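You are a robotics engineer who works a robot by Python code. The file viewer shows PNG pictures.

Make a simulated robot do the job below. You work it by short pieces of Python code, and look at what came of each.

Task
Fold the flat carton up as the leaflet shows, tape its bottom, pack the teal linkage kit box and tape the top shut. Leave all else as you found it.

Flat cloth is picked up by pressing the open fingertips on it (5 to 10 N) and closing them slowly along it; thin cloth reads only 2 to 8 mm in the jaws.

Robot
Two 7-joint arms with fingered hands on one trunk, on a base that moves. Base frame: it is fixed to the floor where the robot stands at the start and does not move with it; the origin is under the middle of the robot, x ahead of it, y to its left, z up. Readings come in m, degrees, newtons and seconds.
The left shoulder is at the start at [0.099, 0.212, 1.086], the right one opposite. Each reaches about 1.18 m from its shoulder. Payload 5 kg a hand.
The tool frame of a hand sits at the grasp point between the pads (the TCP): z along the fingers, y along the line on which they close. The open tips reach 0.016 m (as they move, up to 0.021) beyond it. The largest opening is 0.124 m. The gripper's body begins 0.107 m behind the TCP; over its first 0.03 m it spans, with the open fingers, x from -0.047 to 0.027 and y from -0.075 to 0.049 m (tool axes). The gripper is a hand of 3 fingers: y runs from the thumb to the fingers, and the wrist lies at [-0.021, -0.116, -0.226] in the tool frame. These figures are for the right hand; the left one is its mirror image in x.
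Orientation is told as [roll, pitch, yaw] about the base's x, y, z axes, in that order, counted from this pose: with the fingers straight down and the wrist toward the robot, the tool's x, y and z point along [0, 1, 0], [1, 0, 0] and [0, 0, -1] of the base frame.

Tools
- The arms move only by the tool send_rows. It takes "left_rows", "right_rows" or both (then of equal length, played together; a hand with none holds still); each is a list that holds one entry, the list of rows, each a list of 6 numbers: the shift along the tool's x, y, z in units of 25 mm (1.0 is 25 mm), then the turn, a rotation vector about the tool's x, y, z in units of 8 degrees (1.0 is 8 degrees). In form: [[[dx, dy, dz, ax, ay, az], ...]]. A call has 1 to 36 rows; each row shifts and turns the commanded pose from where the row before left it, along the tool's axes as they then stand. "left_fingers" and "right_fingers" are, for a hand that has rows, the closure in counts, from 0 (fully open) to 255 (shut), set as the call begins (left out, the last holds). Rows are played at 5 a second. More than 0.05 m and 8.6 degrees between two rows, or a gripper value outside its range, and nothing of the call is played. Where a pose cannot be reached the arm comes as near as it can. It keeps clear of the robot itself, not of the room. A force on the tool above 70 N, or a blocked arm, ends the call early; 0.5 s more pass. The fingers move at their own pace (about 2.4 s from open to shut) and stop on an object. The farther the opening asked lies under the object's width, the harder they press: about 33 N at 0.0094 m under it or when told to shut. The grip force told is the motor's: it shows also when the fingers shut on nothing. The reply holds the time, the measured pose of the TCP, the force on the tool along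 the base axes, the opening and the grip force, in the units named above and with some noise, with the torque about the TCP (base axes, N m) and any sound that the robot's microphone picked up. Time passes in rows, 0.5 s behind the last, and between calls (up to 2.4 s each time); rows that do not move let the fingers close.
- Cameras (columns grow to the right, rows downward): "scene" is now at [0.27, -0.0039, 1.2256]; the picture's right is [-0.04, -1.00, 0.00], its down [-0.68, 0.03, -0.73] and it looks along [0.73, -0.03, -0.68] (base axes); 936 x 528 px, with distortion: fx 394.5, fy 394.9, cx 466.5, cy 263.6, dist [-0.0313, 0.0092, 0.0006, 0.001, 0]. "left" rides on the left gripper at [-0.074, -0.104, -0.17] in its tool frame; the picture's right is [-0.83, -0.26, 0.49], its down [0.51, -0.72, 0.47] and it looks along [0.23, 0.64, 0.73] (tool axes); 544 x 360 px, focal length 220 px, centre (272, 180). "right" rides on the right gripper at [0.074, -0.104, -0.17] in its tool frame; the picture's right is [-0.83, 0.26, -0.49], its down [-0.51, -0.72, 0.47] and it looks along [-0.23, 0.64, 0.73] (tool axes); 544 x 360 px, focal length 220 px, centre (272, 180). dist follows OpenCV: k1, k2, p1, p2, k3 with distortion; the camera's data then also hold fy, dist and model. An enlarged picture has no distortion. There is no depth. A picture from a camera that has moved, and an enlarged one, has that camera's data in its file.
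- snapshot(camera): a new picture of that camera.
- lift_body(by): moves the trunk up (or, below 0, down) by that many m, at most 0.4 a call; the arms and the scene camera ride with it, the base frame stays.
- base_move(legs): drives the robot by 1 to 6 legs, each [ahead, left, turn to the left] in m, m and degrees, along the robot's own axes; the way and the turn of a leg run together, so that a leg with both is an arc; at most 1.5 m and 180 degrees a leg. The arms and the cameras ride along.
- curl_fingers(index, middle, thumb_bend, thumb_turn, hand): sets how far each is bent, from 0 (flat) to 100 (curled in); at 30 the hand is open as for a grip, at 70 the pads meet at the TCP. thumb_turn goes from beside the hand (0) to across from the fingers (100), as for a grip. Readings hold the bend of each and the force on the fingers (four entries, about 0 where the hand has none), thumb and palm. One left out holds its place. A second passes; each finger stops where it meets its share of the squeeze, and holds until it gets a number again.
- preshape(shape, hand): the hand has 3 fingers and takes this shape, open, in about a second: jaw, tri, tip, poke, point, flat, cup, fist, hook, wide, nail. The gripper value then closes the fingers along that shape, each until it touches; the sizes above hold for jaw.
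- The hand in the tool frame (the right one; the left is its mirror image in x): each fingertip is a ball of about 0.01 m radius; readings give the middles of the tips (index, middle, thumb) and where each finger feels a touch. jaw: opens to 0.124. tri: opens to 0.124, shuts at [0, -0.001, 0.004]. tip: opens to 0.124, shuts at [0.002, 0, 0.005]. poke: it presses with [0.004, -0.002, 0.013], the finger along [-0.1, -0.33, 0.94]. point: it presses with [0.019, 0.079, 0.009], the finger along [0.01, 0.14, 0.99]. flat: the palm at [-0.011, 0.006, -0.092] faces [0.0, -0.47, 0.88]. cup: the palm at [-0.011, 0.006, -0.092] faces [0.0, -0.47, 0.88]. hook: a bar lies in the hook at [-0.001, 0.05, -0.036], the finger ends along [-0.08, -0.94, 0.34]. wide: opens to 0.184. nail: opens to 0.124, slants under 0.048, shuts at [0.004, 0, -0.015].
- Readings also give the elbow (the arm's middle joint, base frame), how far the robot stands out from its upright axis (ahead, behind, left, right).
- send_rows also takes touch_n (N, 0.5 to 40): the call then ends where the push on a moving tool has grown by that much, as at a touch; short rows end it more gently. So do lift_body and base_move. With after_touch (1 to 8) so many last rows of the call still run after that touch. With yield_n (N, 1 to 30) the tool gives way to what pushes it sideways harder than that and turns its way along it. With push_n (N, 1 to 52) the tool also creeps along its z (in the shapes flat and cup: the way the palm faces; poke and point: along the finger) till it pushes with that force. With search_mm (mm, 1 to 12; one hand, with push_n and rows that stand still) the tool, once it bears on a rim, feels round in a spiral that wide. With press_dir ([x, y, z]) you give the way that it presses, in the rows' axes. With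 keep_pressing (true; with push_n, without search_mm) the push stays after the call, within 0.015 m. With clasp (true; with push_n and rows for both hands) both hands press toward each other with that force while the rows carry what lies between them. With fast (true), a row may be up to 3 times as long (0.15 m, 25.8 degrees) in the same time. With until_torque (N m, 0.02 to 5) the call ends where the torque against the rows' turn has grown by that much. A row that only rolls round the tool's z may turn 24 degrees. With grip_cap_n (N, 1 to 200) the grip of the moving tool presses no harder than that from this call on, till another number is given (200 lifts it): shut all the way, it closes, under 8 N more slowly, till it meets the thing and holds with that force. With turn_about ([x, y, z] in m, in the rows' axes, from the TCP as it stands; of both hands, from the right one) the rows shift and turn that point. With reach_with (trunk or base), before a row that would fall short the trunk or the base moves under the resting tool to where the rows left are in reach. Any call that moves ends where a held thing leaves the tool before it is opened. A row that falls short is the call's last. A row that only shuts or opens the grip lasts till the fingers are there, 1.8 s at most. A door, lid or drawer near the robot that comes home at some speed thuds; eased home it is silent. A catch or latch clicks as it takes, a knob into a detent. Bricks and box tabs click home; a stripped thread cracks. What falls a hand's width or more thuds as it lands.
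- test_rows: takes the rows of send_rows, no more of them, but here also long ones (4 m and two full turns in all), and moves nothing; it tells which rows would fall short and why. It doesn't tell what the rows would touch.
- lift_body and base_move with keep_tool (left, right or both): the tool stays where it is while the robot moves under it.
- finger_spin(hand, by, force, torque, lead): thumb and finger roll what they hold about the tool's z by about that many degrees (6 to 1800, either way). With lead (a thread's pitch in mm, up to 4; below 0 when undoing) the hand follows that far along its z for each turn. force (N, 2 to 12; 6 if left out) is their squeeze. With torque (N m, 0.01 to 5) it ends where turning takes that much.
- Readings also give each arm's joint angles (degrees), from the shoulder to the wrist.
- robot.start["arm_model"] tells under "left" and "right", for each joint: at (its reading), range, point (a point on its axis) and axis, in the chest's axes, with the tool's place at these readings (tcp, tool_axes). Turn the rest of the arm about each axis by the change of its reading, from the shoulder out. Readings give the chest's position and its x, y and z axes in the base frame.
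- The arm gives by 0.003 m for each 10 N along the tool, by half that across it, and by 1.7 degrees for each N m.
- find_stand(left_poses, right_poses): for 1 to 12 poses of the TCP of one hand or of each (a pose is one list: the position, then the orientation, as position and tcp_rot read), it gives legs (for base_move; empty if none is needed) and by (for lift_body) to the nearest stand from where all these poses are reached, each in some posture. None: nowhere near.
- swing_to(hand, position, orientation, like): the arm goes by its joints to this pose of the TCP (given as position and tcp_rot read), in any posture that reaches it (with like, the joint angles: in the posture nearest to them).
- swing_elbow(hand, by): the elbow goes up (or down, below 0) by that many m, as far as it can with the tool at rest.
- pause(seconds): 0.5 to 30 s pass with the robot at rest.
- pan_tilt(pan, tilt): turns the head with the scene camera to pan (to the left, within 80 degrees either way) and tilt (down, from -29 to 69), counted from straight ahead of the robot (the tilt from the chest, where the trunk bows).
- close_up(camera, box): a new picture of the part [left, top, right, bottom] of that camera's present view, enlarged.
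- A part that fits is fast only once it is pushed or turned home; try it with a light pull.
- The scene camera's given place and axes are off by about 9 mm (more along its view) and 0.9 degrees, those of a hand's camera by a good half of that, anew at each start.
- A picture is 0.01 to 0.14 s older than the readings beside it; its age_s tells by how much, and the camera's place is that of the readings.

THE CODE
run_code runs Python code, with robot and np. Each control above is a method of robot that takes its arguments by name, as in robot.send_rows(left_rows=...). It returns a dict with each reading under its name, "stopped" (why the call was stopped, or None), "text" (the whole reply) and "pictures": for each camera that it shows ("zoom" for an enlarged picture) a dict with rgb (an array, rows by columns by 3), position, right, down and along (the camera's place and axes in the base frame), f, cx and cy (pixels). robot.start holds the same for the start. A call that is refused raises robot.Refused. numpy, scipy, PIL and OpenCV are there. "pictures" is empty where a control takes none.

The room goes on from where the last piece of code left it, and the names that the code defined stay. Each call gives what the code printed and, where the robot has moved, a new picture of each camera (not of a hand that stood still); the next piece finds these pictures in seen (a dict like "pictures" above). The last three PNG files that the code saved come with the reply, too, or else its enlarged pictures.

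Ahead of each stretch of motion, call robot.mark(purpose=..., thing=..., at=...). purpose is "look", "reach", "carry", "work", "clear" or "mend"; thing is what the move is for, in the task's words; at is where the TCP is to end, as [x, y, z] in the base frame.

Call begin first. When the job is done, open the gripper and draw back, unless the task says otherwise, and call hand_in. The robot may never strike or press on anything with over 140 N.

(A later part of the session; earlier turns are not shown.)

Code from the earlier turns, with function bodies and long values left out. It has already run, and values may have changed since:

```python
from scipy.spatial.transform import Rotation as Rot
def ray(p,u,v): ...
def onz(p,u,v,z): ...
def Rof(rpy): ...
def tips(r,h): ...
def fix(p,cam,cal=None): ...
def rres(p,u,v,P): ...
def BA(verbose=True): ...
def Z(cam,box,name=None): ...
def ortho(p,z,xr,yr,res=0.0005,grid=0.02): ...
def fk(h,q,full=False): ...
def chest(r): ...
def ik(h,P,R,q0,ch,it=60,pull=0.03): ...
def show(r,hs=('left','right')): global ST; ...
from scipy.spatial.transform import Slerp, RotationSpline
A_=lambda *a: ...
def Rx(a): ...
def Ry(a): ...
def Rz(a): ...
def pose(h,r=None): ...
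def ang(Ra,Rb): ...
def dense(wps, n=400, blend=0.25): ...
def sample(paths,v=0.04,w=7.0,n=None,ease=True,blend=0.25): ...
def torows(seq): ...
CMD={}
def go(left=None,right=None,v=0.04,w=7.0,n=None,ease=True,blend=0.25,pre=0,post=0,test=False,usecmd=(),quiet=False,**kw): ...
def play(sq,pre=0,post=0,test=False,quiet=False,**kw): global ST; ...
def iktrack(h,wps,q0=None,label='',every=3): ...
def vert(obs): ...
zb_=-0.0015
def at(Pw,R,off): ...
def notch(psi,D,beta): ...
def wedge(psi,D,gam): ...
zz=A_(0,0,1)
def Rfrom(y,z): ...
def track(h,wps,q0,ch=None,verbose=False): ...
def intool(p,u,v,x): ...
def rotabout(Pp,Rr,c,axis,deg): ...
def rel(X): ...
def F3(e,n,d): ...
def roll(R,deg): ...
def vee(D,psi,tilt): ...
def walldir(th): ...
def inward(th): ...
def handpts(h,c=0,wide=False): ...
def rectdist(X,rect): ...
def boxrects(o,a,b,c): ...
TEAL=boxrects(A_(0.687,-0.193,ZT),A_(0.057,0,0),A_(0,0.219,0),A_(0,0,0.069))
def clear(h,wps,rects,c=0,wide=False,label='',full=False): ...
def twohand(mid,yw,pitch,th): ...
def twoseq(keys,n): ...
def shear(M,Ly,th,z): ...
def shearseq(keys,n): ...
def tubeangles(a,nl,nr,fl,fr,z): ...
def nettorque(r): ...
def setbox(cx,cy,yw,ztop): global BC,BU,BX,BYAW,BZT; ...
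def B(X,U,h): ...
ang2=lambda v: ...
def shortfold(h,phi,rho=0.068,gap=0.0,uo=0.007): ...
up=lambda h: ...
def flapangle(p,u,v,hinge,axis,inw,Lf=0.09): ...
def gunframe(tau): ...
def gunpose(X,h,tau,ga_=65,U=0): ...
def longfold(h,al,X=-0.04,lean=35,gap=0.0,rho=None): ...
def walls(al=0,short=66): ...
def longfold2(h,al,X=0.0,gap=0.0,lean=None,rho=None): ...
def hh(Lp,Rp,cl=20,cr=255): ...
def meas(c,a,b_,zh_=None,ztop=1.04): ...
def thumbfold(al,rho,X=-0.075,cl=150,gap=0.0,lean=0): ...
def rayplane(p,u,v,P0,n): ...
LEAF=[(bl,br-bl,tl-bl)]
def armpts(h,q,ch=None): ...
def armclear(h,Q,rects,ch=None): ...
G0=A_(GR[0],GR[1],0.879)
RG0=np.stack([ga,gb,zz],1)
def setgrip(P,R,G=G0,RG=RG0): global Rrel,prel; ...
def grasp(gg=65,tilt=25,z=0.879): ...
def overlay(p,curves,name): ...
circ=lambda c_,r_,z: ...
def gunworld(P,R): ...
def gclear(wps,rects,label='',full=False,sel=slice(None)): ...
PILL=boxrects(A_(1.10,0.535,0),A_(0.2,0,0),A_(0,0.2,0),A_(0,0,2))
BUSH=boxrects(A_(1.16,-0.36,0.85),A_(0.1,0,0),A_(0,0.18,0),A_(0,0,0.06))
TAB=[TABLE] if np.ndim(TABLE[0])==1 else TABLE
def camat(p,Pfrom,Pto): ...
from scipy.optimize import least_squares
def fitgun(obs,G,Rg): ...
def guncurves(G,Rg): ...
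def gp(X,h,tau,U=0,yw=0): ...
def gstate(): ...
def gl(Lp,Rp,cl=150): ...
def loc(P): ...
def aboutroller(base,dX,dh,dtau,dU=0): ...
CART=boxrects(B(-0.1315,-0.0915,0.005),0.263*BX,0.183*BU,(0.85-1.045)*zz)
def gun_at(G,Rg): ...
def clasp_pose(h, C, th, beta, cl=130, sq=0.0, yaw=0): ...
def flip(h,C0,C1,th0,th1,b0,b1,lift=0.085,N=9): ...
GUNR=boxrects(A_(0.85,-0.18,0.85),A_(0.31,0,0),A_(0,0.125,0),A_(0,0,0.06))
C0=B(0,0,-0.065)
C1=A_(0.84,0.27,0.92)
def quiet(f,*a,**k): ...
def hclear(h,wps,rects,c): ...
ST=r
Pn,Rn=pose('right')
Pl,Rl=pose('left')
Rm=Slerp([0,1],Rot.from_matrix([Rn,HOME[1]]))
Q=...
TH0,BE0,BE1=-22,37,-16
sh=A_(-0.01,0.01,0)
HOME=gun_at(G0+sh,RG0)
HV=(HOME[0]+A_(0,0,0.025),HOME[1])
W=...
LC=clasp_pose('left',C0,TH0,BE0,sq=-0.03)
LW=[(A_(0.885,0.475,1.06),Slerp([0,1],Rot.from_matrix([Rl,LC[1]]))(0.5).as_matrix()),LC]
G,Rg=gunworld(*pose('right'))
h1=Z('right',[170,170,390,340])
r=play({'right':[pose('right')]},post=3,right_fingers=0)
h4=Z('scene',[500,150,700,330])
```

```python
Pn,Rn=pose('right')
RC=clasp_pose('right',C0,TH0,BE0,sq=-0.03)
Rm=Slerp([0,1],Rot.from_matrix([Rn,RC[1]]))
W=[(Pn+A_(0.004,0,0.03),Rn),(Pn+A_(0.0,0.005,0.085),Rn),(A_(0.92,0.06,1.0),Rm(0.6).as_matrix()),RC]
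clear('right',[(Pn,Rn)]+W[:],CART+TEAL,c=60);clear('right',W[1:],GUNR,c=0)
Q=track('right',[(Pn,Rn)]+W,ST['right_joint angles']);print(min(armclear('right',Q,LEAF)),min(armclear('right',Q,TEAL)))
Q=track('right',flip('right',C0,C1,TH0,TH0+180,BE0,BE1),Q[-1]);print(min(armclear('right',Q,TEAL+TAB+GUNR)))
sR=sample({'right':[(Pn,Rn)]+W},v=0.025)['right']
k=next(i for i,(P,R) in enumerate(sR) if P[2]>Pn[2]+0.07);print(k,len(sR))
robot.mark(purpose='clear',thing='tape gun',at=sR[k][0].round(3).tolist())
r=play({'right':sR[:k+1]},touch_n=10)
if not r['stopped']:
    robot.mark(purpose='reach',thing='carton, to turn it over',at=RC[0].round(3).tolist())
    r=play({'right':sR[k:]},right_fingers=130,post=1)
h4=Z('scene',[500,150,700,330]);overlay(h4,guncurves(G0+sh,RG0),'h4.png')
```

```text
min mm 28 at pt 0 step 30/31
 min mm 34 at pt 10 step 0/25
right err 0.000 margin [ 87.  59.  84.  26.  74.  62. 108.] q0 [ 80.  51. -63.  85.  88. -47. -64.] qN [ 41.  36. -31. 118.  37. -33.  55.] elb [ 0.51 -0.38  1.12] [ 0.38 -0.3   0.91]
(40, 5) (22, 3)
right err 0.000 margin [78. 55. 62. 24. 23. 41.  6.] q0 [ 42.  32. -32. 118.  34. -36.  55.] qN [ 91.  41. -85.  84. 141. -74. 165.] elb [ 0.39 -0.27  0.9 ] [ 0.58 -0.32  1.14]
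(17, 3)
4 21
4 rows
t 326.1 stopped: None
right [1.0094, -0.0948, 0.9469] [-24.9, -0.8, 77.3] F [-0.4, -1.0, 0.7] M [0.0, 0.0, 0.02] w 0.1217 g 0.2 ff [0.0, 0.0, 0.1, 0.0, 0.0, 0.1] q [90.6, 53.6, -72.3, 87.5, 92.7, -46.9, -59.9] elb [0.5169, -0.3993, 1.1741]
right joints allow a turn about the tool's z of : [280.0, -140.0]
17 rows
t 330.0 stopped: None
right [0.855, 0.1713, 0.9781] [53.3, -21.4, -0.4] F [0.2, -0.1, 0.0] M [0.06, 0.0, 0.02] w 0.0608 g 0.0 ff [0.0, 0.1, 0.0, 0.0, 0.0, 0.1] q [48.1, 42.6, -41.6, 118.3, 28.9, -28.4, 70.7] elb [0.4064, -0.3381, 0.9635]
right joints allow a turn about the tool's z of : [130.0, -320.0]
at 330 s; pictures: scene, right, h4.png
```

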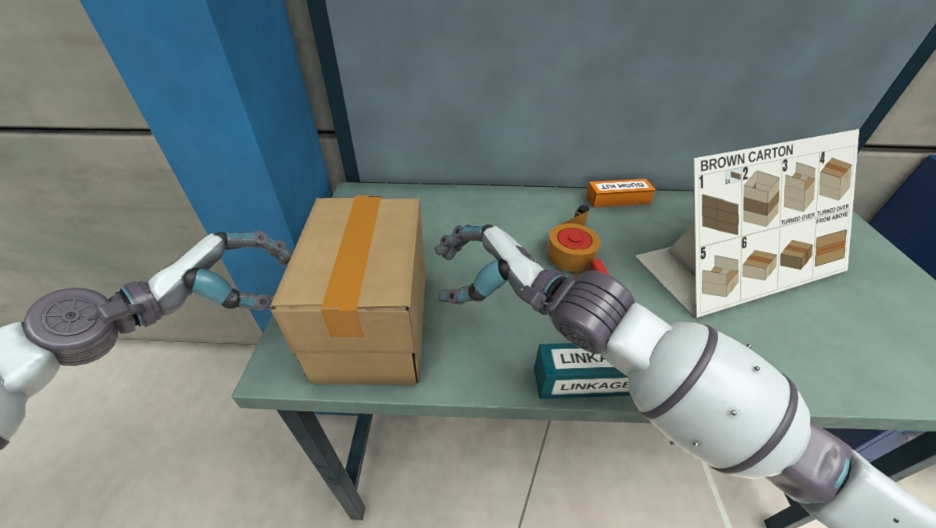

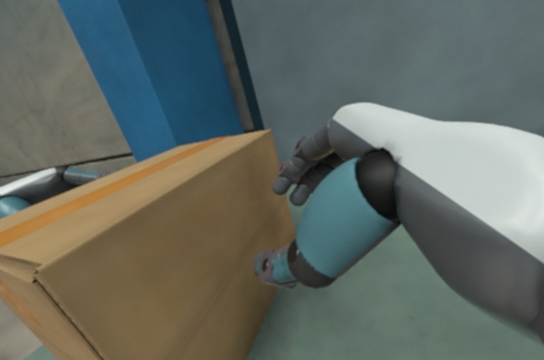

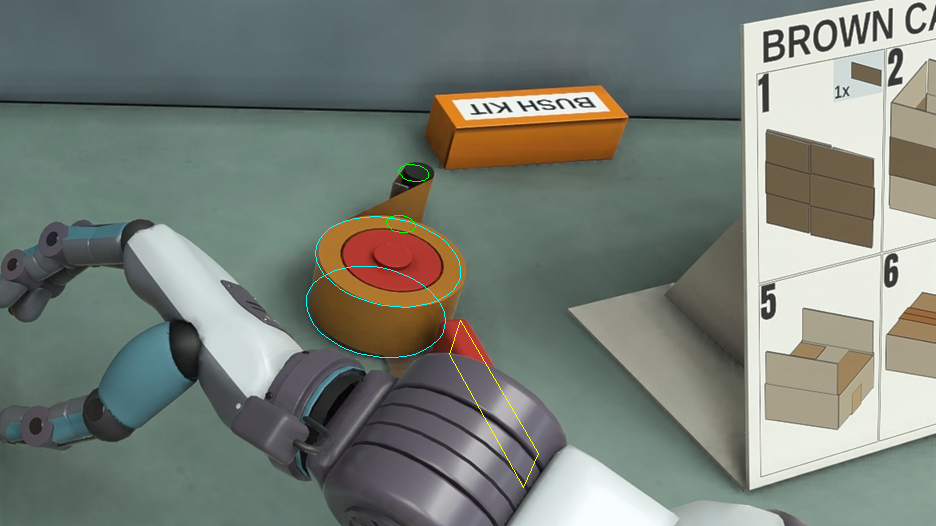

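```python
C0=B(0,0,-0.057)
LC=clasp_pose('left',C0,TH0,BE0,sq=0.004,yaw=BYAW);RC=clasp_pose('right',C0,TH0,BE0,sq=0.004,yaw=BYAW)
robot.mark(purpose='reach',thing='carton, to turn it over',at=RC[0].round(3).tolist())
r=go(left=[LC],right=[RC],v=0.006,post=2)
print(tips(r,'left'),tips(r,'right'))
def flipseq(h,C0,C1,N=30,sq=0.004):
    s=np.linspace(0,1,N+1);u=np.clip((s-0.06)/0.94,0,1)
    w=np.minimum(np.minimum(u/0.14,(1-u)/0.12+0.15),1);w[u==0]=0;th=np.r_[0,np.cumsum((w[1:]+w[:-1])/2)];th=180*th/th[-1]
    out=[];Cs=[]
    for si,t in zip(s,th):
        Cu=C0+(C1-C0)*t/180
        Cu[2]=np.interp(t,[0,8,20,40,65,90,120,145,165,180],[C0[2]+0.02*min(1,si/0.08),1.022,1.046,1.06,1.052,1.035,1.018,0.998,0.968,C1[2]])
        out.append(clasp_pose(h,Cu,TH0+t,BE0+(BE1-BE0)*t/180,sq=sq,yaw=BYAW));Cs.append((Cu,t))
    return out,Cs
C1=A_(0.84,0.275,0.935)
FL,Cs=flipseq('left',C0,C1);FR,_=flipseq('right',C0,C1)
print([int(1000*(Cu[2]-0.85+min(-x*np.sin(np.radians(t))+z*np.cos(np.radians(t)) for x in (-0.135,0.135) for z in (-0.133,0.062)))) for Cu,t in Cs])
print(np.abs(np.array(torows(FL))[:,3:]).max(),np.linalg.norm(np.array(torows(FR))[:,3:],axis=1).max()*8)
play({'left':FL,'right':FR},test=True)
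```

```text
10 rows
t 332.5 stopped: None
left [0.8553, 0.4234, 0.9856] [-53.3, -22.1, 1.0] F [0.7, 16.1, -0.9] M [-0.28, 0.03, 0.63] w 0.0615 g 0.0 ff [16.5, 0.0, 0.0, 0.0, 0.0, 0.0] q [42.2, 68.3, -35.8, 111.8, 109.6, -9.5, 4.1] elb [0.3182, 0.8257, 1.1091]
right [0.8539, 0.1978, 0.9833] [52.9, -22.4, -1.5] F [0.7, -16.4, -0.3] M [0.23, 0.01, -0.67] w 0.061 g 0.1 ff [16.4, 0.1, 0.0, 0.0, 0.0, 0.0] q [46.9, 38.0, -40.2, 119.3, 23.6, -32.7, 71.3] elb [0.4084, -0.3097, 0.9365]
left_mean force : [0.15, 15.26, -0.45]
left_touch : [[-0.0116, 0.0432, 0.0162], None, None]
right_mean force : [-0.15, -14.96, -0.38]
right_touch : [[0.0119, 0.043, 0.0153], None, None]
left joints allow a turn about the tool's z of : [0.0, 0.0]
right joints allow a turn about the tool's z of : [130.0, -320.0]
[[0.8909 0.4158 1.0045]
 [0.8987 0.4297 0.9853]
 [0.8176 0.4199 0.9678]] [[0.8903 0.2052 1.0012]
 [0.8964 0.1913 0.9846]
 [0.8165 0.2013 0.9655]]
[0, 8, 16, 20, 20, 21, 22, 22, 20, 20, 18, 17, 19, 24, 29, 36, 46, 41, 32, 25, 21, 18, 16, 17, 19, 19, 21, 22, 22, 22, 23]
0.9005821175306024 7.51006163062041
30 rows: every row is in reach
left fingertips at the last pose, as now bent (base frame): [[0.807, 0.379, 0.913], [0.799, 0.372, 0.934], [0.879, 0.376, 0.95]]
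right fingertips at the last pose, as now bent (base frame): [[0.805, 0.172, 0.911], [0.796, 0.178, 0.932], [0.877, 0.172, 0.95]]
at 333 s; pictures: scene, right, left
```

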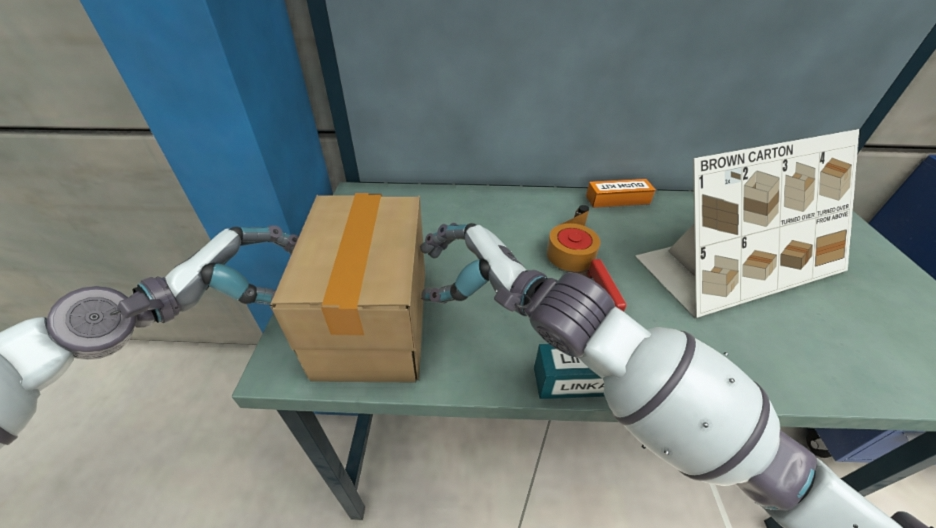

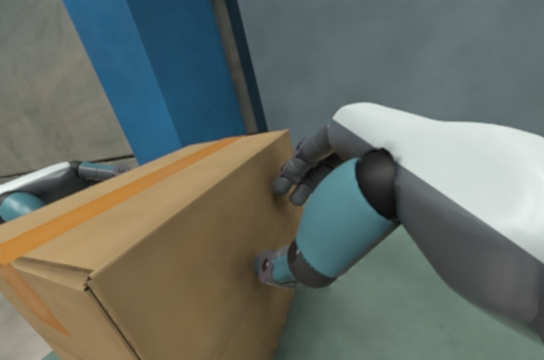

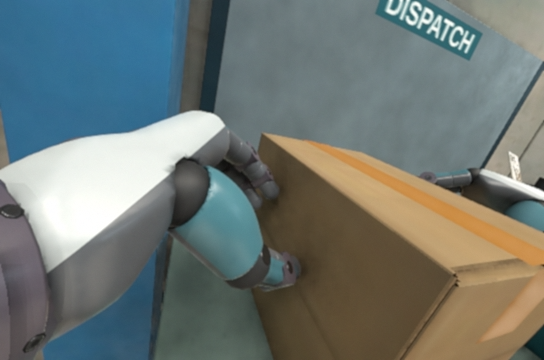

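```python
for h in ('left','right'):
    P,R=pose(h);print(((tips(ST,h)-P)@R).round(4))
TT=np.array([[0.0087,0.040,0.0055],[-0.016,0.041,0.005],[0,-0.041,0.004]]);TR=np.array([0.0115,0.0115,0.0122])
def clasp_pose(h,C,th,beta,sq=0.0,yaw=0,hw=0.0938):
    s=1 if h=='right' else -1;X_=Rz(yaw)@A_(1,0,0);U_=Rz(yaw)@A_(0,1,0);t=np.radians(th);n=s*U_
    y=np.cos(t)*X_-np.sin(t)*zz;up=np.sin(t)*X_+np.cos(t)*zz;b_=np.radians(beta)
    R=Rfrom(y,np.cos(b_)*n-np.sin(b_)*up);T=TT*[s,1,1]
    d=(T@R.T)@n+TR;g=np.arctan((max(d[:2])-d[2])/0.081)
    R=Rot.from_rotvec(g*np.cross(n,y)).as_matrix()@R
    d=(T@R.T)@n+TR
    return (C-n*(hw+(max(d[:2])+d[2])/2-sq),R)
C0=B(0.001,0,-0.057)
LC=clasp_pose('left',C0,TH0,BE0,sq=0.0045,yaw=BYAW);RC=clasp_pose('right',C0,TH0,BE0,sq=0.0045,yaw=BYAW)
T=TT*[-1,1,1];print((LC[0]+T@LC[1].T).round(4),(RC[0]+TT@RC[1].T).round(4))
r=go(left=[LC],right=[RC],usecmd=['left','right'],n=3,post=2)
print(tips(r,'left'),tips(r,'right'))
```

```text
[[-0.0082  0.04    0.0041]
 [ 0.0166  0.0402  0.0055]
 [ 0.0001 -0.0417  0.0036]]
[[ 0.0072  0.0403  0.005 ]
 [-0.0152  0.0399  0.0048]
 [-0.0002 -0.0414  0.0033]]
[[0.8915 0.4107 1.0016]
 [0.8988 0.426  0.9835]
 [0.8184 0.4119 0.9655]] [[0.8901 0.2091 1.0016]
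 [0.8972 0.1938 0.9835]
 [0.817  0.209  0.9655]]
5 rows
t 334.1 stopped: None
left [0.8568, 0.4221, 0.9827] [-54.7, -22.1, 4.1] F [0.0, 10.3, -0.4] M [-0.02, 0.02, 0.13] w 0.0611 g 0.1 ff [6.5, 0.0, 0.0, 0.0, 3.9, 0.1] q [47.8, 71.2, -44.8, 113.1, 104.2, -2.5, 12.8] elb [0.3205, 0.8332, 1.132]
right [0.8524, 0.1991, 0.9826] [54.7, -22.4, -5.2] F [-0.4, -9.3, -0.3] M [0.02, 0.04, -0.13] w 0.0607 g 0.1 ff [6.4, 0.0, 0.0, 0.0, 4.0, 0.0] q [43.7, 35.3, -37.5, 120.1, 19.4, -34.1, 73.3] elb [0.3939, -0.2921, 0.9184]
left_mean force : [-0.28, 10.2, -0.39]
left_touch : [[-0.0147, 0.042, 0.0158], None, [-0.003, -0.0467, 0.0154]]
right_mean force : [0.19, -10.19, -0.49]
right_touch : [[0.0138, 0.0431, 0.0162], None, [0.004, -0.0473, 0.0158]]
left joints allow a turn about the tool's z of : [0.0, 0.0]
right joints allow a turn about the tool's z of : [130.0, -320.0]
[[0.8941 0.4159 1.0025]
 [0.8999 0.4303 0.9823]
 [0.8203 0.4181 0.9638]] [[0.8882 0.2058 1.0021]
 [0.8945 0.1904 0.9838]
 [0.8158 0.2053 0.9644]]
at 334 s; pictures: scene, right, left
```

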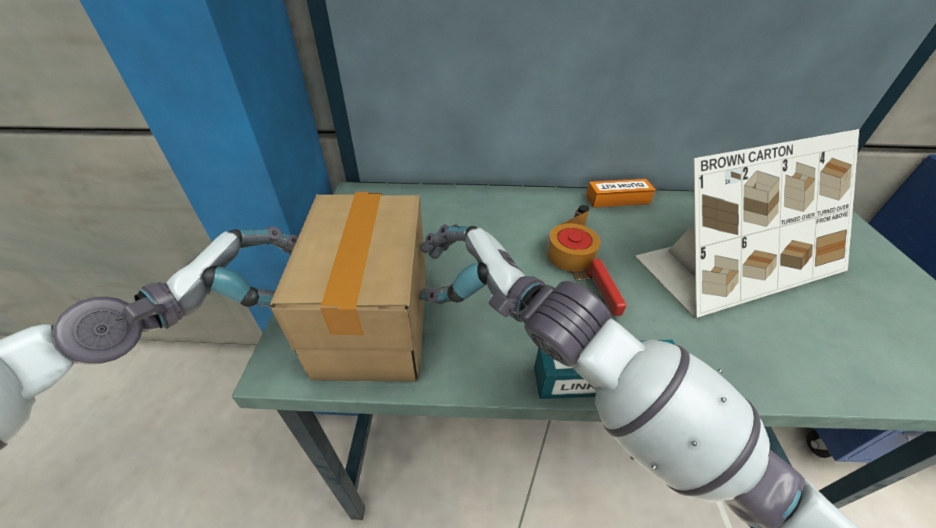

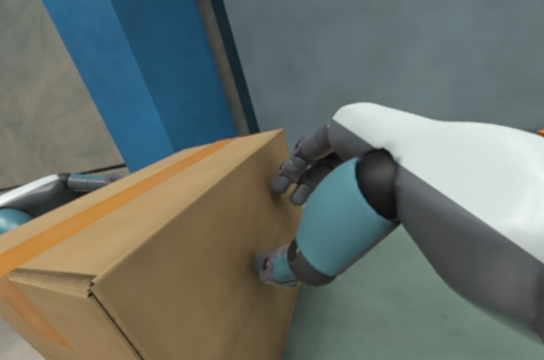

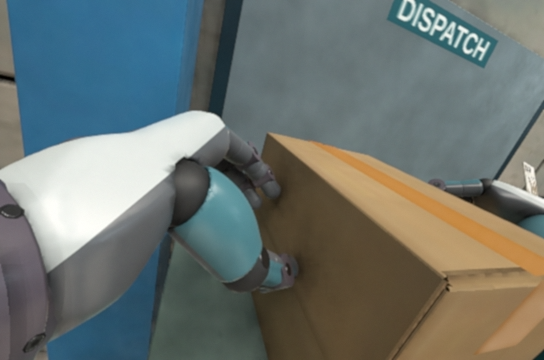

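```python
print(armclear('right',[np.array(ST['right_joint angles'])],TEAL))
FL,Cs=flipseq('left',C0,C1,sq=0.0055);FR,_=flipseq('right',C0,C1,sq=0.0055)
FL[0]=CMD['left'];FR[0]=CMD['right']
for h,F in (('left',FL),('right',FR)):
    q=np.array(ST[h+'_joint angles']);Q=[]
    for P,R in F:
        q,e,a,pts=ik(h,P,R,q,chest(ST),it=20);Q.append(q)
    Q=np.array(Q);print(Q[::3].round(0),min(armclear(h,Q,TEAL+TAB+GUNR+PILL)))
play({'left':FL,'right':FR},test=True)
```

```text
[(29, 3)]
[[ 49.  71. -46. 113.  99.  -2.  18.]
 [ 71.  76. -70. 115. 101.   2.  24.]
 [ 77.  76. -70. 114. 102. -12.  38.]
 [ 76.  73. -60. 110. 108. -33.  52.]
 [ 72.  68. -53. 105. 111. -49.  67.]
 [ 69.  64. -48. 101. 113. -63.  83.]
 [ 68.  60. -45.  97. 116. -73. 101.]
 [ 70.  58. -48.  93. 120. -80. 119.]
 [ 76.  57. -56.  89. 126. -85. 136.]
 [ 84.  54. -71.  83. 134. -90. 150.]
 [ 90.  51. -81.  77. 140. -93. 156.]] (110, 5)
[[ 44.  35. -38. 120.  20. -34.  73.]
 [ 45.  34. -36. 121.  23. -38.  72.]
 [ 51.  35. -35. 121.  39. -49.  76.]
 [ 57.  36. -34. 118.  56. -60.  85.]
 [ 60.  36. -35. 113.  70. -66.  97.]
 [ 63.  38. -38. 109.  82. -69. 110.]
 [ 66.  39. -43. 105.  93. -71. 124.]
 [ 71.  42. -51. 101. 105. -71. 139.]
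 [ 80.  44. -63.  97. 118. -71. 152.]
 [ 89.  43. -79.  89. 133. -73. 161.]
 [ 93.  40. -86.  83. 141. -77. 166.]] (27, 2)
30 rows: every row is in reach
left fingertips at the last pose, as now bent (base frame): [[0.806, 0.382, 0.911], [0.798, 0.375, 0.934], [0.878, 0.376, 0.952]]
right fingertips at the last pose, as now bent (base frame): [[0.805, 0.168, 0.91], [0.796, 0.175, 0.932], [0.876, 0.174, 0.95]]
at 334 s; pictures: scene
```

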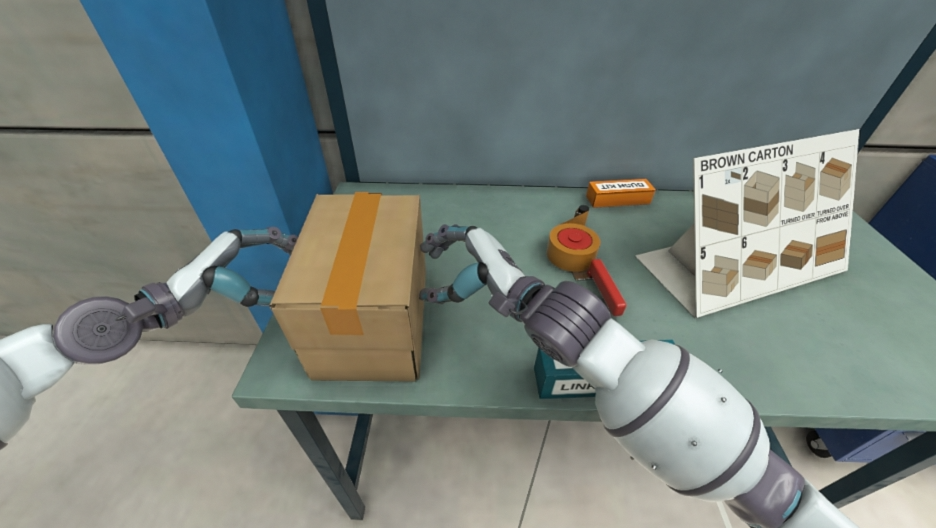

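```python
robot.mark(purpose='reach',thing='carton, to turn it over',at=pose('left')[0].round(3).tolist())
r=robot.swing_elbow(hand='left',by=-0.12);ST=r;show(r)
q=np.array(ST['left_joint angles']);Q=[]
for P,R in FL:
    q,e,a,pts=ik('left',P,R,q,chest(ST),it=20);Q.append(q)
print(np.array(Q)[::3].round(0))
play({'left':FL,'right':FR},test=True)
```

```text
t 335.8 stopped: None
left [0.8565, 0.4222, 0.983] [-54.3, -22.0, 3.6] F [0.1, 12.5, -0.3] M [0.1, -0.05, -0.12] w 0.0601 g 0.0 ff [4.5, 0.0, 0.0, 0.0, 8.0, 0.0] q [30.1, 58.4, -17.2, 113.0, 87.8, -19.0, 19.8] elb [0.2897, 0.7917, 1.0309]
right [0.8526, 0.1972, 0.9824] [54.5, -22.2, -4.6] F [-0.3, -12.1, -1.2] M [-0.07, 0.07, 0.09] w 0.0612 g 0.1 ff [5.1, 0.0, 0.0, 0.0, 7.1, 0.0] q [44.7, 36.3, -38.4, 120.1, 19.5, -33.8, 74.1] elb [0.4, -0.2982, 0.9232]
left_touch : [[-0.0139, 0.0427, 0.017], None, [-0.0036, -0.0462, 0.0158]]
right_touch : [[0.014, 0.0413, 0.0163], None, [0.0033, -0.048, 0.0157]]
[[ 30.  58. -17. 113.  86. -19.  22.]
 [ 31.  58. -16. 115.  83. -22.  28.]
 [ 38.  60. -16. 114.  85. -36.  42.]
 [ 47.  59. -19. 110.  92. -53.  57.]
 [ 53.  57. -23. 105.  98. -65.  71.]
 [ 57.  56. -28. 101. 104. -73.  87.]
 [ 61.  56. -35.  97. 111. -78. 103.]
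 [ 67.  57. -43.  94. 118. -82. 120.]
 [ 75.  57. -55.  90. 126. -86. 137.]
 [ 84.  54. -70.  83. 134. -90. 150.]
 [ 90.  51. -81.  77. 140. -93. 156.]]
30 rows: every row is in reach
left fingertips at the last pose, as now bent (base frame): [[0.807, 0.381, 0.911], [0.798, 0.375, 0.934], [0.879, 0.376, 0.95]]
right fingertips at the last pose, as now bent (base frame): [[0.805, 0.167, 0.911], [0.796, 0.175, 0.932], [0.877, 0.174, 0.95]]
at 336 s; pictures: scene
```

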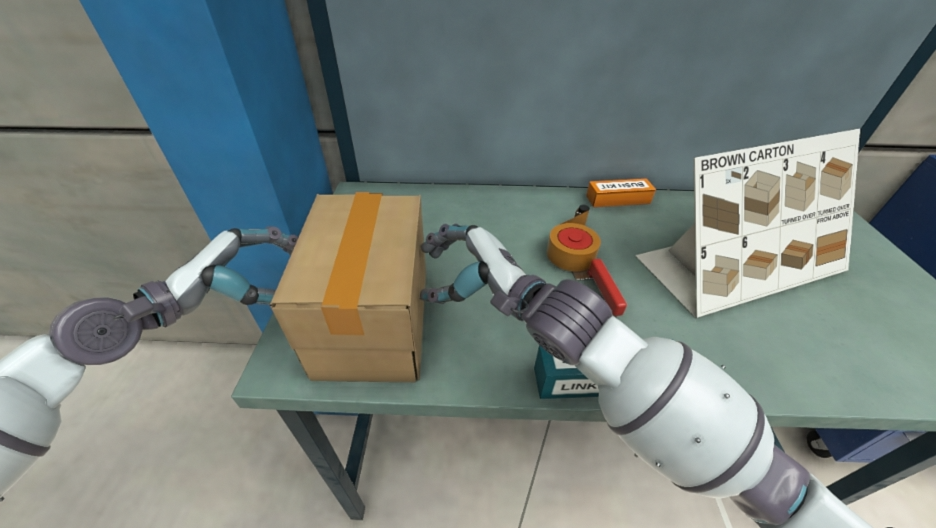

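```python
robot.mark(purpose='carry',thing='carton, turned over onto its taped bottom',at=FR[-1][0].round(3).tolist())
r=play({'left':FL,'right':FR},post=2,clasp=True,push_n=13)
print(tips(r,'left'),tips(r,'right'))
h3=Z('scene',[270,150,500,420],'h3.png')
```

```text
32 rows
t 342.8 stopped: None
left [0.8405, 0.3877, 0.9366] [72.7, 22.4, 176.1] F [-0.4, 11.9, 0.1] M [-0.14, -0.17, 0.03] w 0.0601 g 0.1 ff [0.0, 5.8, 0.0, 0.1, 6.5, 0.0] q [72.0, 46.4, -50.1, 77.0, 124.8, -103.6, 165.1] elb [0.5025, 0.7182, 1.0718]
right [0.8388, 0.163, 0.9352] [-72.6, 22.6, -176.7] F [-0.8, -12.2, 3.0] M [0.17, -0.1, -0.04] w 0.0608 g 0.1 ff [0.0, 4.6, 0.0, 0.0, 6.4, 0.1] q [80.1, 38.1, -65.7, 83.9, 127.6, -84.7, 173.2] elb [0.5675, -0.3014, 1.0783]
left_mean force : [-1.08, 13.31, 0.8]
left_touch : [None, [0.0207, 0.0384, 0.0176], [0.008, -0.0444, 0.0154]]
right_mean force : [0.06, -12.65, 2.28]
right_touch : [None, [-0.0214, 0.038, 0.0142], [-0.0057, -0.0427, 0.0149]]
left joints allow a turn about the tool's z of : [340.0, -30.0]
right joints allow a turn about the tool's z of : [20.0, -360.0]
[[0.8065 0.388  0.9128]
 [0.7983 0.3803 0.9336]
 [0.8786 0.3817 0.9499]] [[0.8054 0.1633 0.9113]
 [0.7954 0.1695 0.9317]
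 [0.8763 0.1676 0.9488]]
at 343 s; pictures: scene, right, left, h3.png
```

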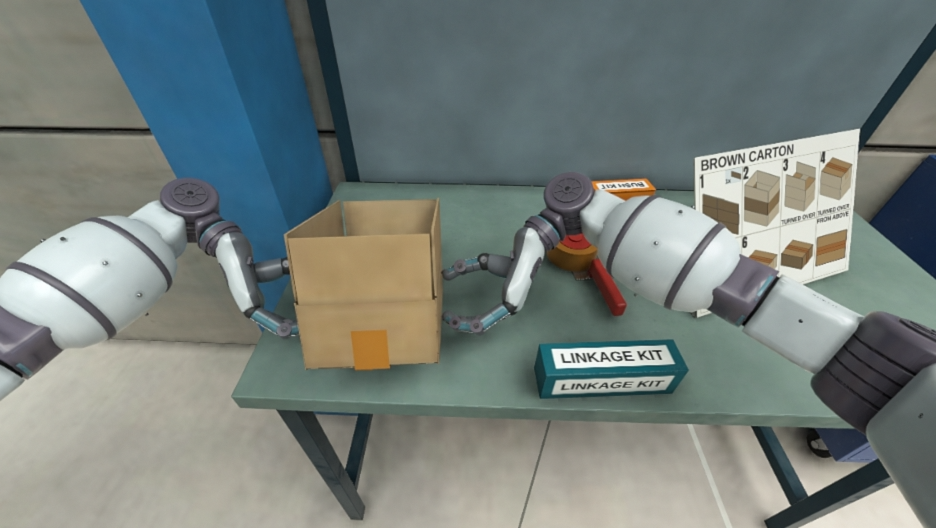

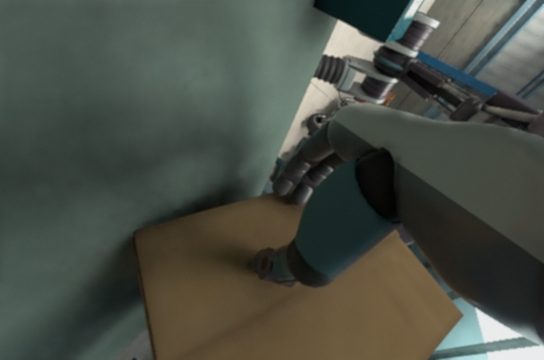

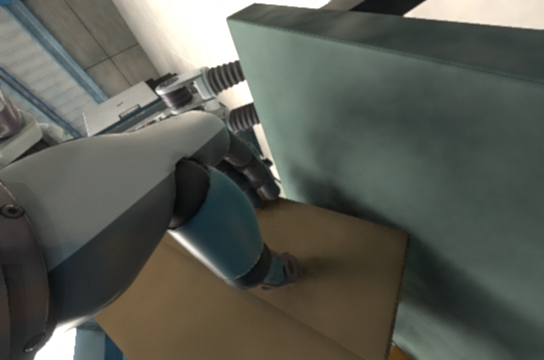

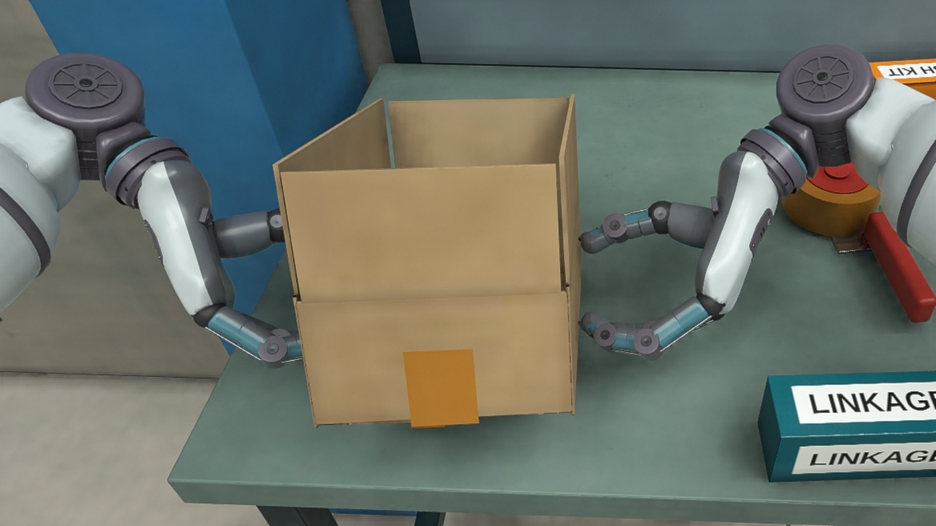

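```python
def fitbody(obs,C,R):
    def res(x):
        Rn_=Rot.from_rotvec(x[3:]).as_matrix()@R;out=[]
        for p,px,m in obs:
            X=C+x[:3]+Rn_@np.array(m)+A_(0,0,zb_);o,d=ray(p,*px);d=d/np.linalg.norm(d);w=X-o;out+=list(w-(w@d)*d)
        return np.r_[out,0.01*x[:3],0.001*x[3:]]
    s=least_squares(res,np.zeros(6));Rn_=Rot.from_rotvec(s.x[3:]).as_matrix()@R
    print('resid mm',(np.linalg.norm(res(s.x)[:-6].reshape(-1,3),axis=1)*1000).round(1),'C',(C+s.x[:3]).round(4),'rpy',Rot.from_matrix(Rn_).as_euler('xyz',degrees=True).round(1))
    return C+s.x[:3],Rn_
rz=Z('right',[100,180,480,360],'rz.png');lz=Z('left',[90,180,430,360],'lz.png')
obs=[(h3,(315,425),(-0.1315,0.0915,0.003)),(h3,(574,412),(-0.1315,-0.0915,0.003)),(h3,(297,302),(-0.1315,0.0915,0.105)),(h3,(568,292),(-0.1315,-0.0915,0.105)),
     (h3,(281,172),(-0.1315,0.087,0.194)),(h3,(556,164),(-0.1315,-0.087,0.194)),(h3,(388,101),(0.1315,0.087,0.194)),(h3,(569,98),(0.1315,-0.087,0.194)),(h3,(383,99),(0.127,0.09,0.198)),(h3,(573,95),(0.127,-0.09,0.198))]
Cb,Rb=fitbody(obs,A_(0.84,0.275,0.865),np.eye(3))
print([(Cb+Rb@A_(x,y,0)).round(3) for x in (-0.13,0.13) for y in (0.09,-0.09)])
```

```text
resid mm [3.2 4.6 2.7 1.5 1.4 0.8 0.7 0.7 1.  2. ] C [0.8048 0.2755 0.8999] rpy [-0.3 24.3 -0.3]
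[array([0.687, 0.366, 0.953]), array([0.686, 0.186, 0.954]), array([0.924, 0.365, 0.846]), array([0.923, 0.185, 0.847])]
at 343 s; pictures: rz.png, lz.png
```

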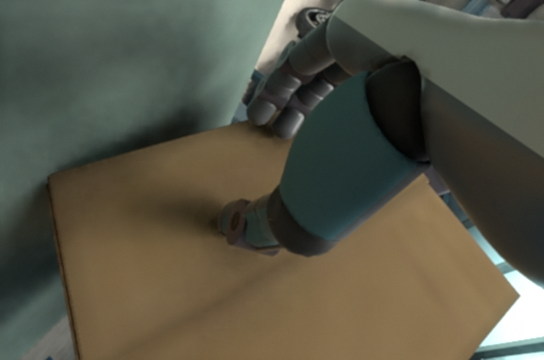

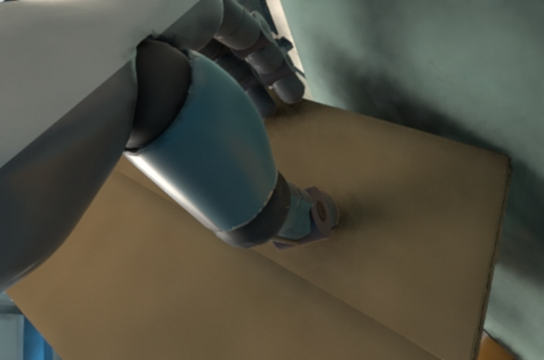

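```python
def backturn(h,tilt,dbeta,xe=0.972,lift=0.002):
    P,R=pose(h);s=1 if h=='right' else -1
    tp=tips(ST,h);mid=(tp[1]+tp[2])/2;ax=tp[1]-tp[2];ax/=np.linalg.norm(ax)
    best=None
    for sg in (1,-1):
        Rr=Rot.from_rotvec(sg*np.radians(dbeta)*ax).as_matrix();zt_=(Rr@R)[2,2]
        if best is None or zt_<best[0]: best=(zt_,Rr)
    Rr=best[1];P=mid+Rr@(P-mid);R=Rr@R
    E=A_(0.9235,0.275,0.85);Rr=Ry(-(24.3-tilt))
    return (A_(xe,0.275,0.85+lift)+Rr@(P-E),Rr@R)
for tilt in (10,7,5,3):
    for db in (0,15,25):
        o=[]
        for h in ('left','right'):
            P,R=backturn(h,tilt,db);hp,hr=handpts(h,130);zc=(P+hp@R.T)[:,2]-hr-0.85;o.append((int(1000*zc.min()),int(zc.argmin())))
        print(tilt,db,o)
print(Ry(10)@A_(1,0,0))
```

```text
10 0 [(17, 1), (15, 1)]
10 15 [(23, 1), (21, 1)]
10 25 [(28, 1), (25, 1)]
7 0 [(10, 1), (8, 1)]
7 15 [(15, 1), (13, 1)]
7 25 [(20, 1), (17, 1)]
5 0 [(5, 1), (3, 1)]
5 15 [(10, 1), (8, 1)]
5 25 [(15, 1), (12, 1)]
3 0 [(0, 1), (-1, 1)]
3 15 [(5, 1), (3, 1)]
3 25 [(9, 1), (7, 1)]
[ 0.9848  0.     -0.1736]
at 343 s; pictures: none, as the robot has not moved
```

```python
WL=[backturn('left',20,4,xe=0.928,lift=0.009),backturn('left',8,18,xe=0.964,lift=0.009),backturn('left',3.5,22,lift=0.001)]
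WR=[backturn('right',20,4,xe=0.928,lift=0.009),backturn('right',8,18,xe=0.964,lift=0.009),backturn('right',3.5,22,lift=0.001)]
Q=track('right',[pose('right')]+WR,ST['right_joint angles']);print(min(armclear('right',Q,TEAL+TAB+GUNR+LEAF)))
Q=track('left',[pose('left')]+WL,ST['left_joint angles']);print(min(armclear('left',Q,PILL+TAB)))
robot.mark(purpose='carry',thing='carton, set down on its taped bottom',at=WR[-1][0].round(3).tolist())
r=go(left=WL,right=WR,n=10,post=2,clasp=True,push_n=12)
print(tips(r,'left'),tips(r,'right'))
h3=Z('scene',[270,150,500,420],'h3.png');rz=Z('right',[100,140,480,360],'rz.png')
```

```text
right err 0.003 margin [48. 60. 23. 46. 23. 38.  0.] q0 [ 93.  41. -86.  84. 141. -77. 165.] qN [ 122.   37. -124.   98.  135.  -43.  172.] elb [ 0.59 -0.32  1.15] [ 0.63 -0.3   1.32]
(91, 5)
left err 0.000 margin [70. 75. 54. 50. 24. 22.  5.] q0 [ 90.  52. -81.  77. 140. -93. 156.] qN [100.  58. -93.  94. 119. -68. 167.] elb [0.52 0.74 1.16] [0.5  0.77 1.22]
(111, 5)
12 rows
t 345.7 stopped: None
left [0.8643, 0.3897, 0.905] [46.5, 39.9, 171.2] F [1.4, 12.0, 0.7] M [-0.24, 0.0, 0.37] w 0.0601 g 0.1 ff [0.1, 0.8, 0.0, 0.1, 11.0, 0.0] q [74.1, 53.3, -55.9, 94.0, 103.2, -83.9, 173.7] elb [0.4766, 0.7549, 1.1052]
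right [0.8604, 0.1592, 0.9021] [-46.4, 40.5, -171.5] F [-0.7, -12.3, -0.9] M [0.16, -0.05, -0.24] w 0.0614 g 0.2 ff [0.0, 2.2, 0.1, 0.1, 9.6, 0.0] q [121.0, 37.3, -123.2, 97.7, 133.6, -44.1, 173.6] elb [0.6242, -0.2984, 1.3196]
left_mean force : [0.47, 11.07, -0.13]
left_touch : [None, [0.0211, 0.0373, 0.0155], [0.0067, -0.0441, 0.0153]]
right_mean force : [-0.39, -11.56, -1.43]
right_touch : [None, [-0.0224, 0.038, 0.016], [-0.0068, -0.0449, 0.0155]]
left joints allow a turn about the tool's z of : [360.0, 0.0]
right joints allow a turn about the tool's z of : [30.0, -30.0]
[[0.8397 0.3958 0.8721]
 [0.8272 0.3822 0.8866]
 [0.897  0.3826 0.9283]] [[0.8366 0.1535 0.869 ]
 [0.8225 0.1683 0.8822]
 [0.8941 0.1659 0.9264]]
at 346 s; pictures: scene, right, left, h3.png, rz.png
```

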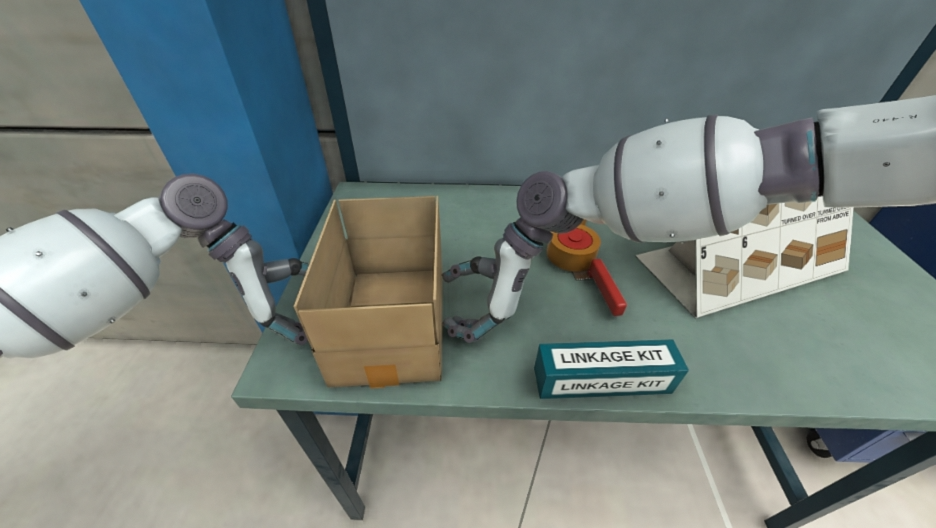

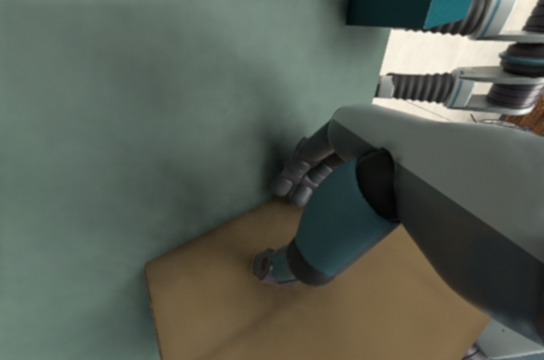

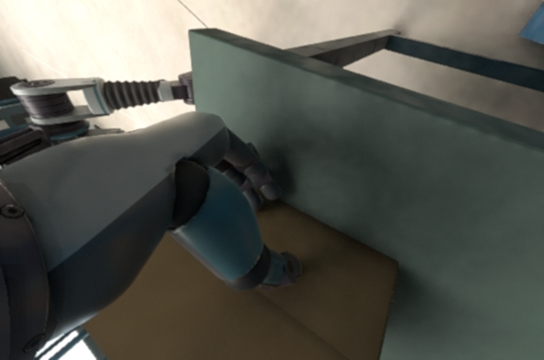

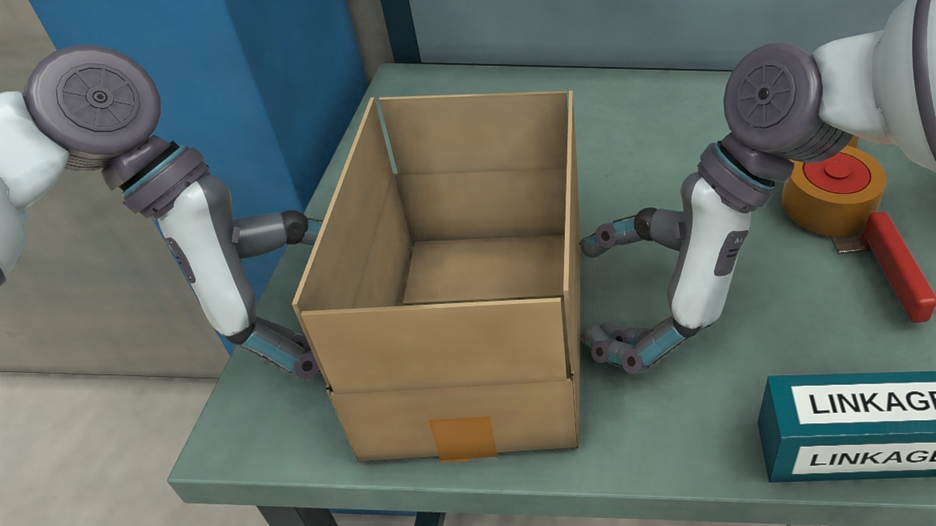

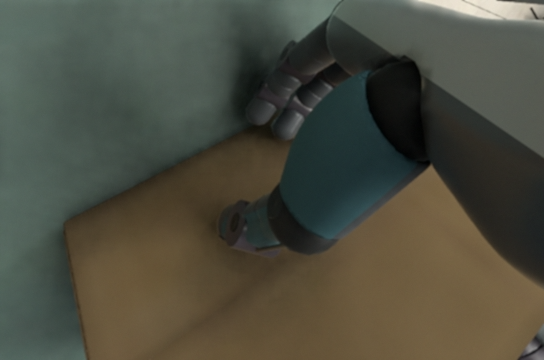

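```python
obs=[(h3,(357,461),(-0.1315,0.0915,0.003)),(h3,(579,448),(-0.1315,-0.0915,0.003)),(h3,(329,392),(-0.1315,0.0915,0.105)),(h3,(573,379),(-0.1315,-0.0915,0.105)),
     (h3,(301,313),(-0.1315,0.087,0.194)),(h3,(561,299),(-0.1315,-0.087,0.194)),(h3,(380,98),(0.1315,0.087,0.194)),(h3,(568,92),(0.1315,-0.087,0.194)),(h3,(371,98),(0.127,0.09,0.198)),(h3,(572,91),(0.127,-0.09,0.198)),(rz,(64,225),(0.1315,-0.0915,0.002))]
Cb,Rb=fitbody(obs,A_(0.84,0.275,0.855),np.eye(3))
print([(Cb+Rb@A_(x,y,0)).round(3) for x in (-0.13,0.13) for y in (0.09,-0.09)])
```

```text
resid mm [3.8 2.7 2.5 0.5 1.8 2.2 1.9 2.4 3.1 3.3 2.4] C [0.8512 0.2759 0.849 ] rpy [-0.3  0.6  0.1]
[array([0.721, 0.366, 0.85 ]), array([0.721, 0.186, 0.851]), array([0.981, 0.366, 0.847]), array([0.981, 0.186, 0.848])]
at 346 s; pictures: none, as the robot has not moved
```

```python
tz=Z('scene',[520,320,700,415],'tz.png')
Pn,Rn=pose('right');Pl,Rl=pose('left')
RT=Rof([0,0,0])
for nm,W in (('direct',[(Pn+A_(0,-0.035,0.02),Rn),(A_(0.80,0.03,1.02),Slerp([0,1],Rot.from_matrix([Rn,RT]))(0.5).as_matrix()),(A_(0.715,-0.083,1.0),RT)]),):
    Q=track('right',[(Pn,Rn)]+W,ST['right_joint angles']);print(Q[::4].round(0),min(armclear('right',Q,TEAL+TAB+GUNR+LEAF)))
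print(np.degrees(Rot.from_matrix(Rn.T@RT).magnitude()))
```

```text
right err 0.002 margin [48. 60. 22.  4. 29. 27.  0.] q0 [ 122.   37. -125.   98.  135.  -43.  172.] qN [ 97.  75. -82. 140.  47. -74.  70.] elb [ 0.63 -0.3   1.33] [ 0.38 -0.49  1.24]
[[ 122.   37. -125.   98.  135.  -43.  172.]
 [ 116.   47. -107.  100.  117.  -65.  166.]
 [ 113.   49.  -96.  105.  103.  -81.  152.]
 [ 114.   52.  -93.  113.   91.  -87.  135.]
 [ 113.   56.  -92.  122.   77.  -88.  116.]
 [ 108.   64.  -88.  132.   62.  -85.   94.]
 [  97.   75.  -82.  140.   47.  -74.   70.]] (147, 5)
156.9400382983601
at 346 s; pictures: tz.png
```

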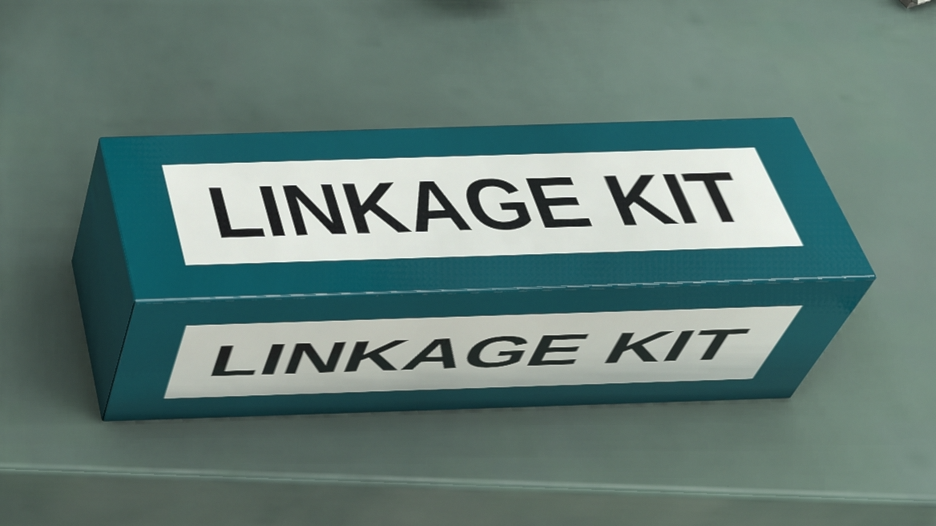

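```python
TC=np.array([onz(tz,*px,0.918+zb_) for px in ((100,138),(793,118),(876,276),(134,301))]);print(TC.round(4),onz(tz,103,420,0.85+zb_),onz(tz,790,397,0.85+zb_))
tc=TC.mean(0);d=(TC[0]+TC[3]-TC[1]-TC[2]);tyaw=np.degrees(np.arctan2(-d[0],d[1]));print(tc,tyaw)
def lean_R(yaw,lean):
    f=Rz(yaw)@A_(1,0,0);l=np.radians(lean);return Rfrom(np.cos(l)*f+np.sin(l)*zz,np.sin(l)*f-np.cos(l)*zz)
RT=lean_R(tyaw,-5);TG=at(A_(tc[0],tc[1],0.897),RT,A_(-0.002,0,0.004))
TH=(TG[0]+A_(0,0,0.055),RT)
setbox(0.851,0.276,0,0.955)
CART=boxrects(B(-0.1315,-0.094,0.093),0.263*BX,0.188*BU,(0.85-1.048)*zz)
WR=[(Pn+A_(0,-0.035,0.018),Rn),(A_(0.80,0.04,0.99),Slerp([0,1],Rot.from_matrix([Rn,RT]))(0.5).as_matrix()),(TG[0]+A_(0.01,0.01,0.085),RT),TH]
RLp=Rof([0,0,-90])
WL=[(Pl+A_(0,0.035,0.018),Rl),(A_(0.82,0.47,0.99),Slerp([0,1],Rot.from_matrix([Rl,RLp]))(0.6).as_matrix()),(A_(0.76,0.47,1.04),RLp)]
clear('right',[(Pn+A_(0,-0.012,0),Rn)]+WR,CART+TEAL+GUNR+TAB,c=70,full=True);clear('left',[(Pl+A_(0,0.012,0),Rl)]+WL,CART+TAB+PILL,c=130,full=True)
Q=track('right',[(Pn,Rn)]+WR+[TG],ST['right_joint angles']);print(min(armclear('right',Q,TEAL+TAB+GUNR+LEAF)))
Q=track('left',[(Pl,Rl)]+WL,ST['left_joint angles'])
```

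```text
[[ 0.7452  0.025   0.9165]
 [ 0.744  -0.1952  0.9165]
 [ 0.6873 -0.1952  0.9165]
 [ 0.688   0.0255  0.9165]] [0.6873 0.0254 0.8485] [ 0.6861 -0.1942  0.8485]
[ 0.7161 -0.085   0.9165] -0.23235231925024866
 0(1) 8(1) 18(1) 23(1) 29(1) 34(1) 39(1) 39(7) 41(7) 44(7) 47(7) 47(6) 47(6) 48(6) 49(6) 51(6) 51(5) 51(5) 51(5) 52(5) 52(5) 53(5) 53(5) 54(5) 54(1) 53(1) 54(1) 54(1) 55(1) 57(1) 58(1) 60(0) 61(5) 61(5) 61(5) 61(5) 61(5) 61(5) 60(5) 60(5) 59(5) 55(5) 41(5) 28(5)
 9(1) 18(1) 27(1) 35(1) 42(5) 44(5) 46(5) 47(5) 49(5) 50(5) 51(5) 51(5) 52(5) 52(6) 51(6) 50(6) 48(6) 47(6) 45(6) 44(6) 42(6) 40(6) 38(7) 35(7) 33(7) 31(7) 29(7) 28(7) 28(7) 28(7) 29(7) 31(7) 33(7) 33(6) 34(1)
right err 0.002 margin [48. 60. 22.  8. 29. 28.  0.] q0 [ 122.   37. -125.   98.  135.  -43.  172.] qN [ 85.  72. -82. 134.  41. -70.  71.] elb [ 0.63 -0.3   1.33] [ 0.39 -0.48  1.2 ]
(147, 5)
left err 0.674 margin [ 0. 64.  0. 11.  0. 41.  0.] q0 [ 94.  57. -84.  94. 115. -72. 169.] qN [ 170.   43. -147.  133.  164.  -26.  172.] elb [0.5  0.77 1.19] [0.45 0.7  1.57]
at 346 s; pictures: none, as the robot has not moved
```

```python
RLp=Rof([0,0,0])
WL=[(Pl+A_(0,0.035,0.018),Rl),(A_(0.83,0.475,0.99),Slerp([0,1],Rot.from_matrix([Rl,RLp]))(0.55).as_matrix()),(A_(0.79,0.45,1.07),RLp)]
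clear('left',[(Pl+A_(0,0.012,0),Rl)]+WL,CART+TAB+PILL,c=70)
Q=track('left',[(Pl,Rl)]+WL,ST['left_joint angles'])
robot.mark(purpose='clear',thing='carton',at=(Pn+A_(0,-0.012,0)).round(3).tolist())
r=go(left=[(Pl+A_(0,0.012,-0.001),Rl)],right=[(Pn+A_(0,-0.012,-0.001),Rn)],n=5,ease=False)
h3=Z('scene',[270,150,500,420],'h3.png')
```

```text
min mm 3 at pt 0 step 0/43
left err 0.000 margin [63. 76. 58. 14. 46. 28.  3.] q0 [ 94.  57. -84.  94. 115. -72. 169.] qN [103.  71. -77. 130.  58. -76.  62.] elb [0.5  0.77 1.19] [0.42 0.83 1.26]
5 rows
t 347.2 stopped: None
left [0.8625, 0.3967, 0.9023] [46.4, 39.7, 170.4] F [0.7, -0.4, -0.6] M [0.01, -0.01, -0.02] w 0.0607 g 0.0 ff [0.0, 0.0, 0.0, 0.1, 0.0, 0.1] q [79.1, 55.2, -63.8, 93.3, 106.8, -80.9, 171.2] elb [0.481, 0.7639, 1.1292]
right [0.8603, 0.1531, 0.9012] [-46.4, 40.4, -170.8] F [-0.1, -0.5, -0.1] M [0.03, 0.02, 0.02] w 0.0611 g 0.0 ff [0.1, 0.0, 0.1, 0.1, 0.0, 0.0] q [121.7, 37.3, -124.8, 97.4, 135.4, -44.2, 171.5] elb [0.6237, -0.2986, 1.3273]
left joints allow a turn about the tool's z of : [360.0, -40.0]
right joints allow a turn about the tool's z of : [30.0, -30.0]
at 347 s; pictures: scene, right, left, h3.png
```

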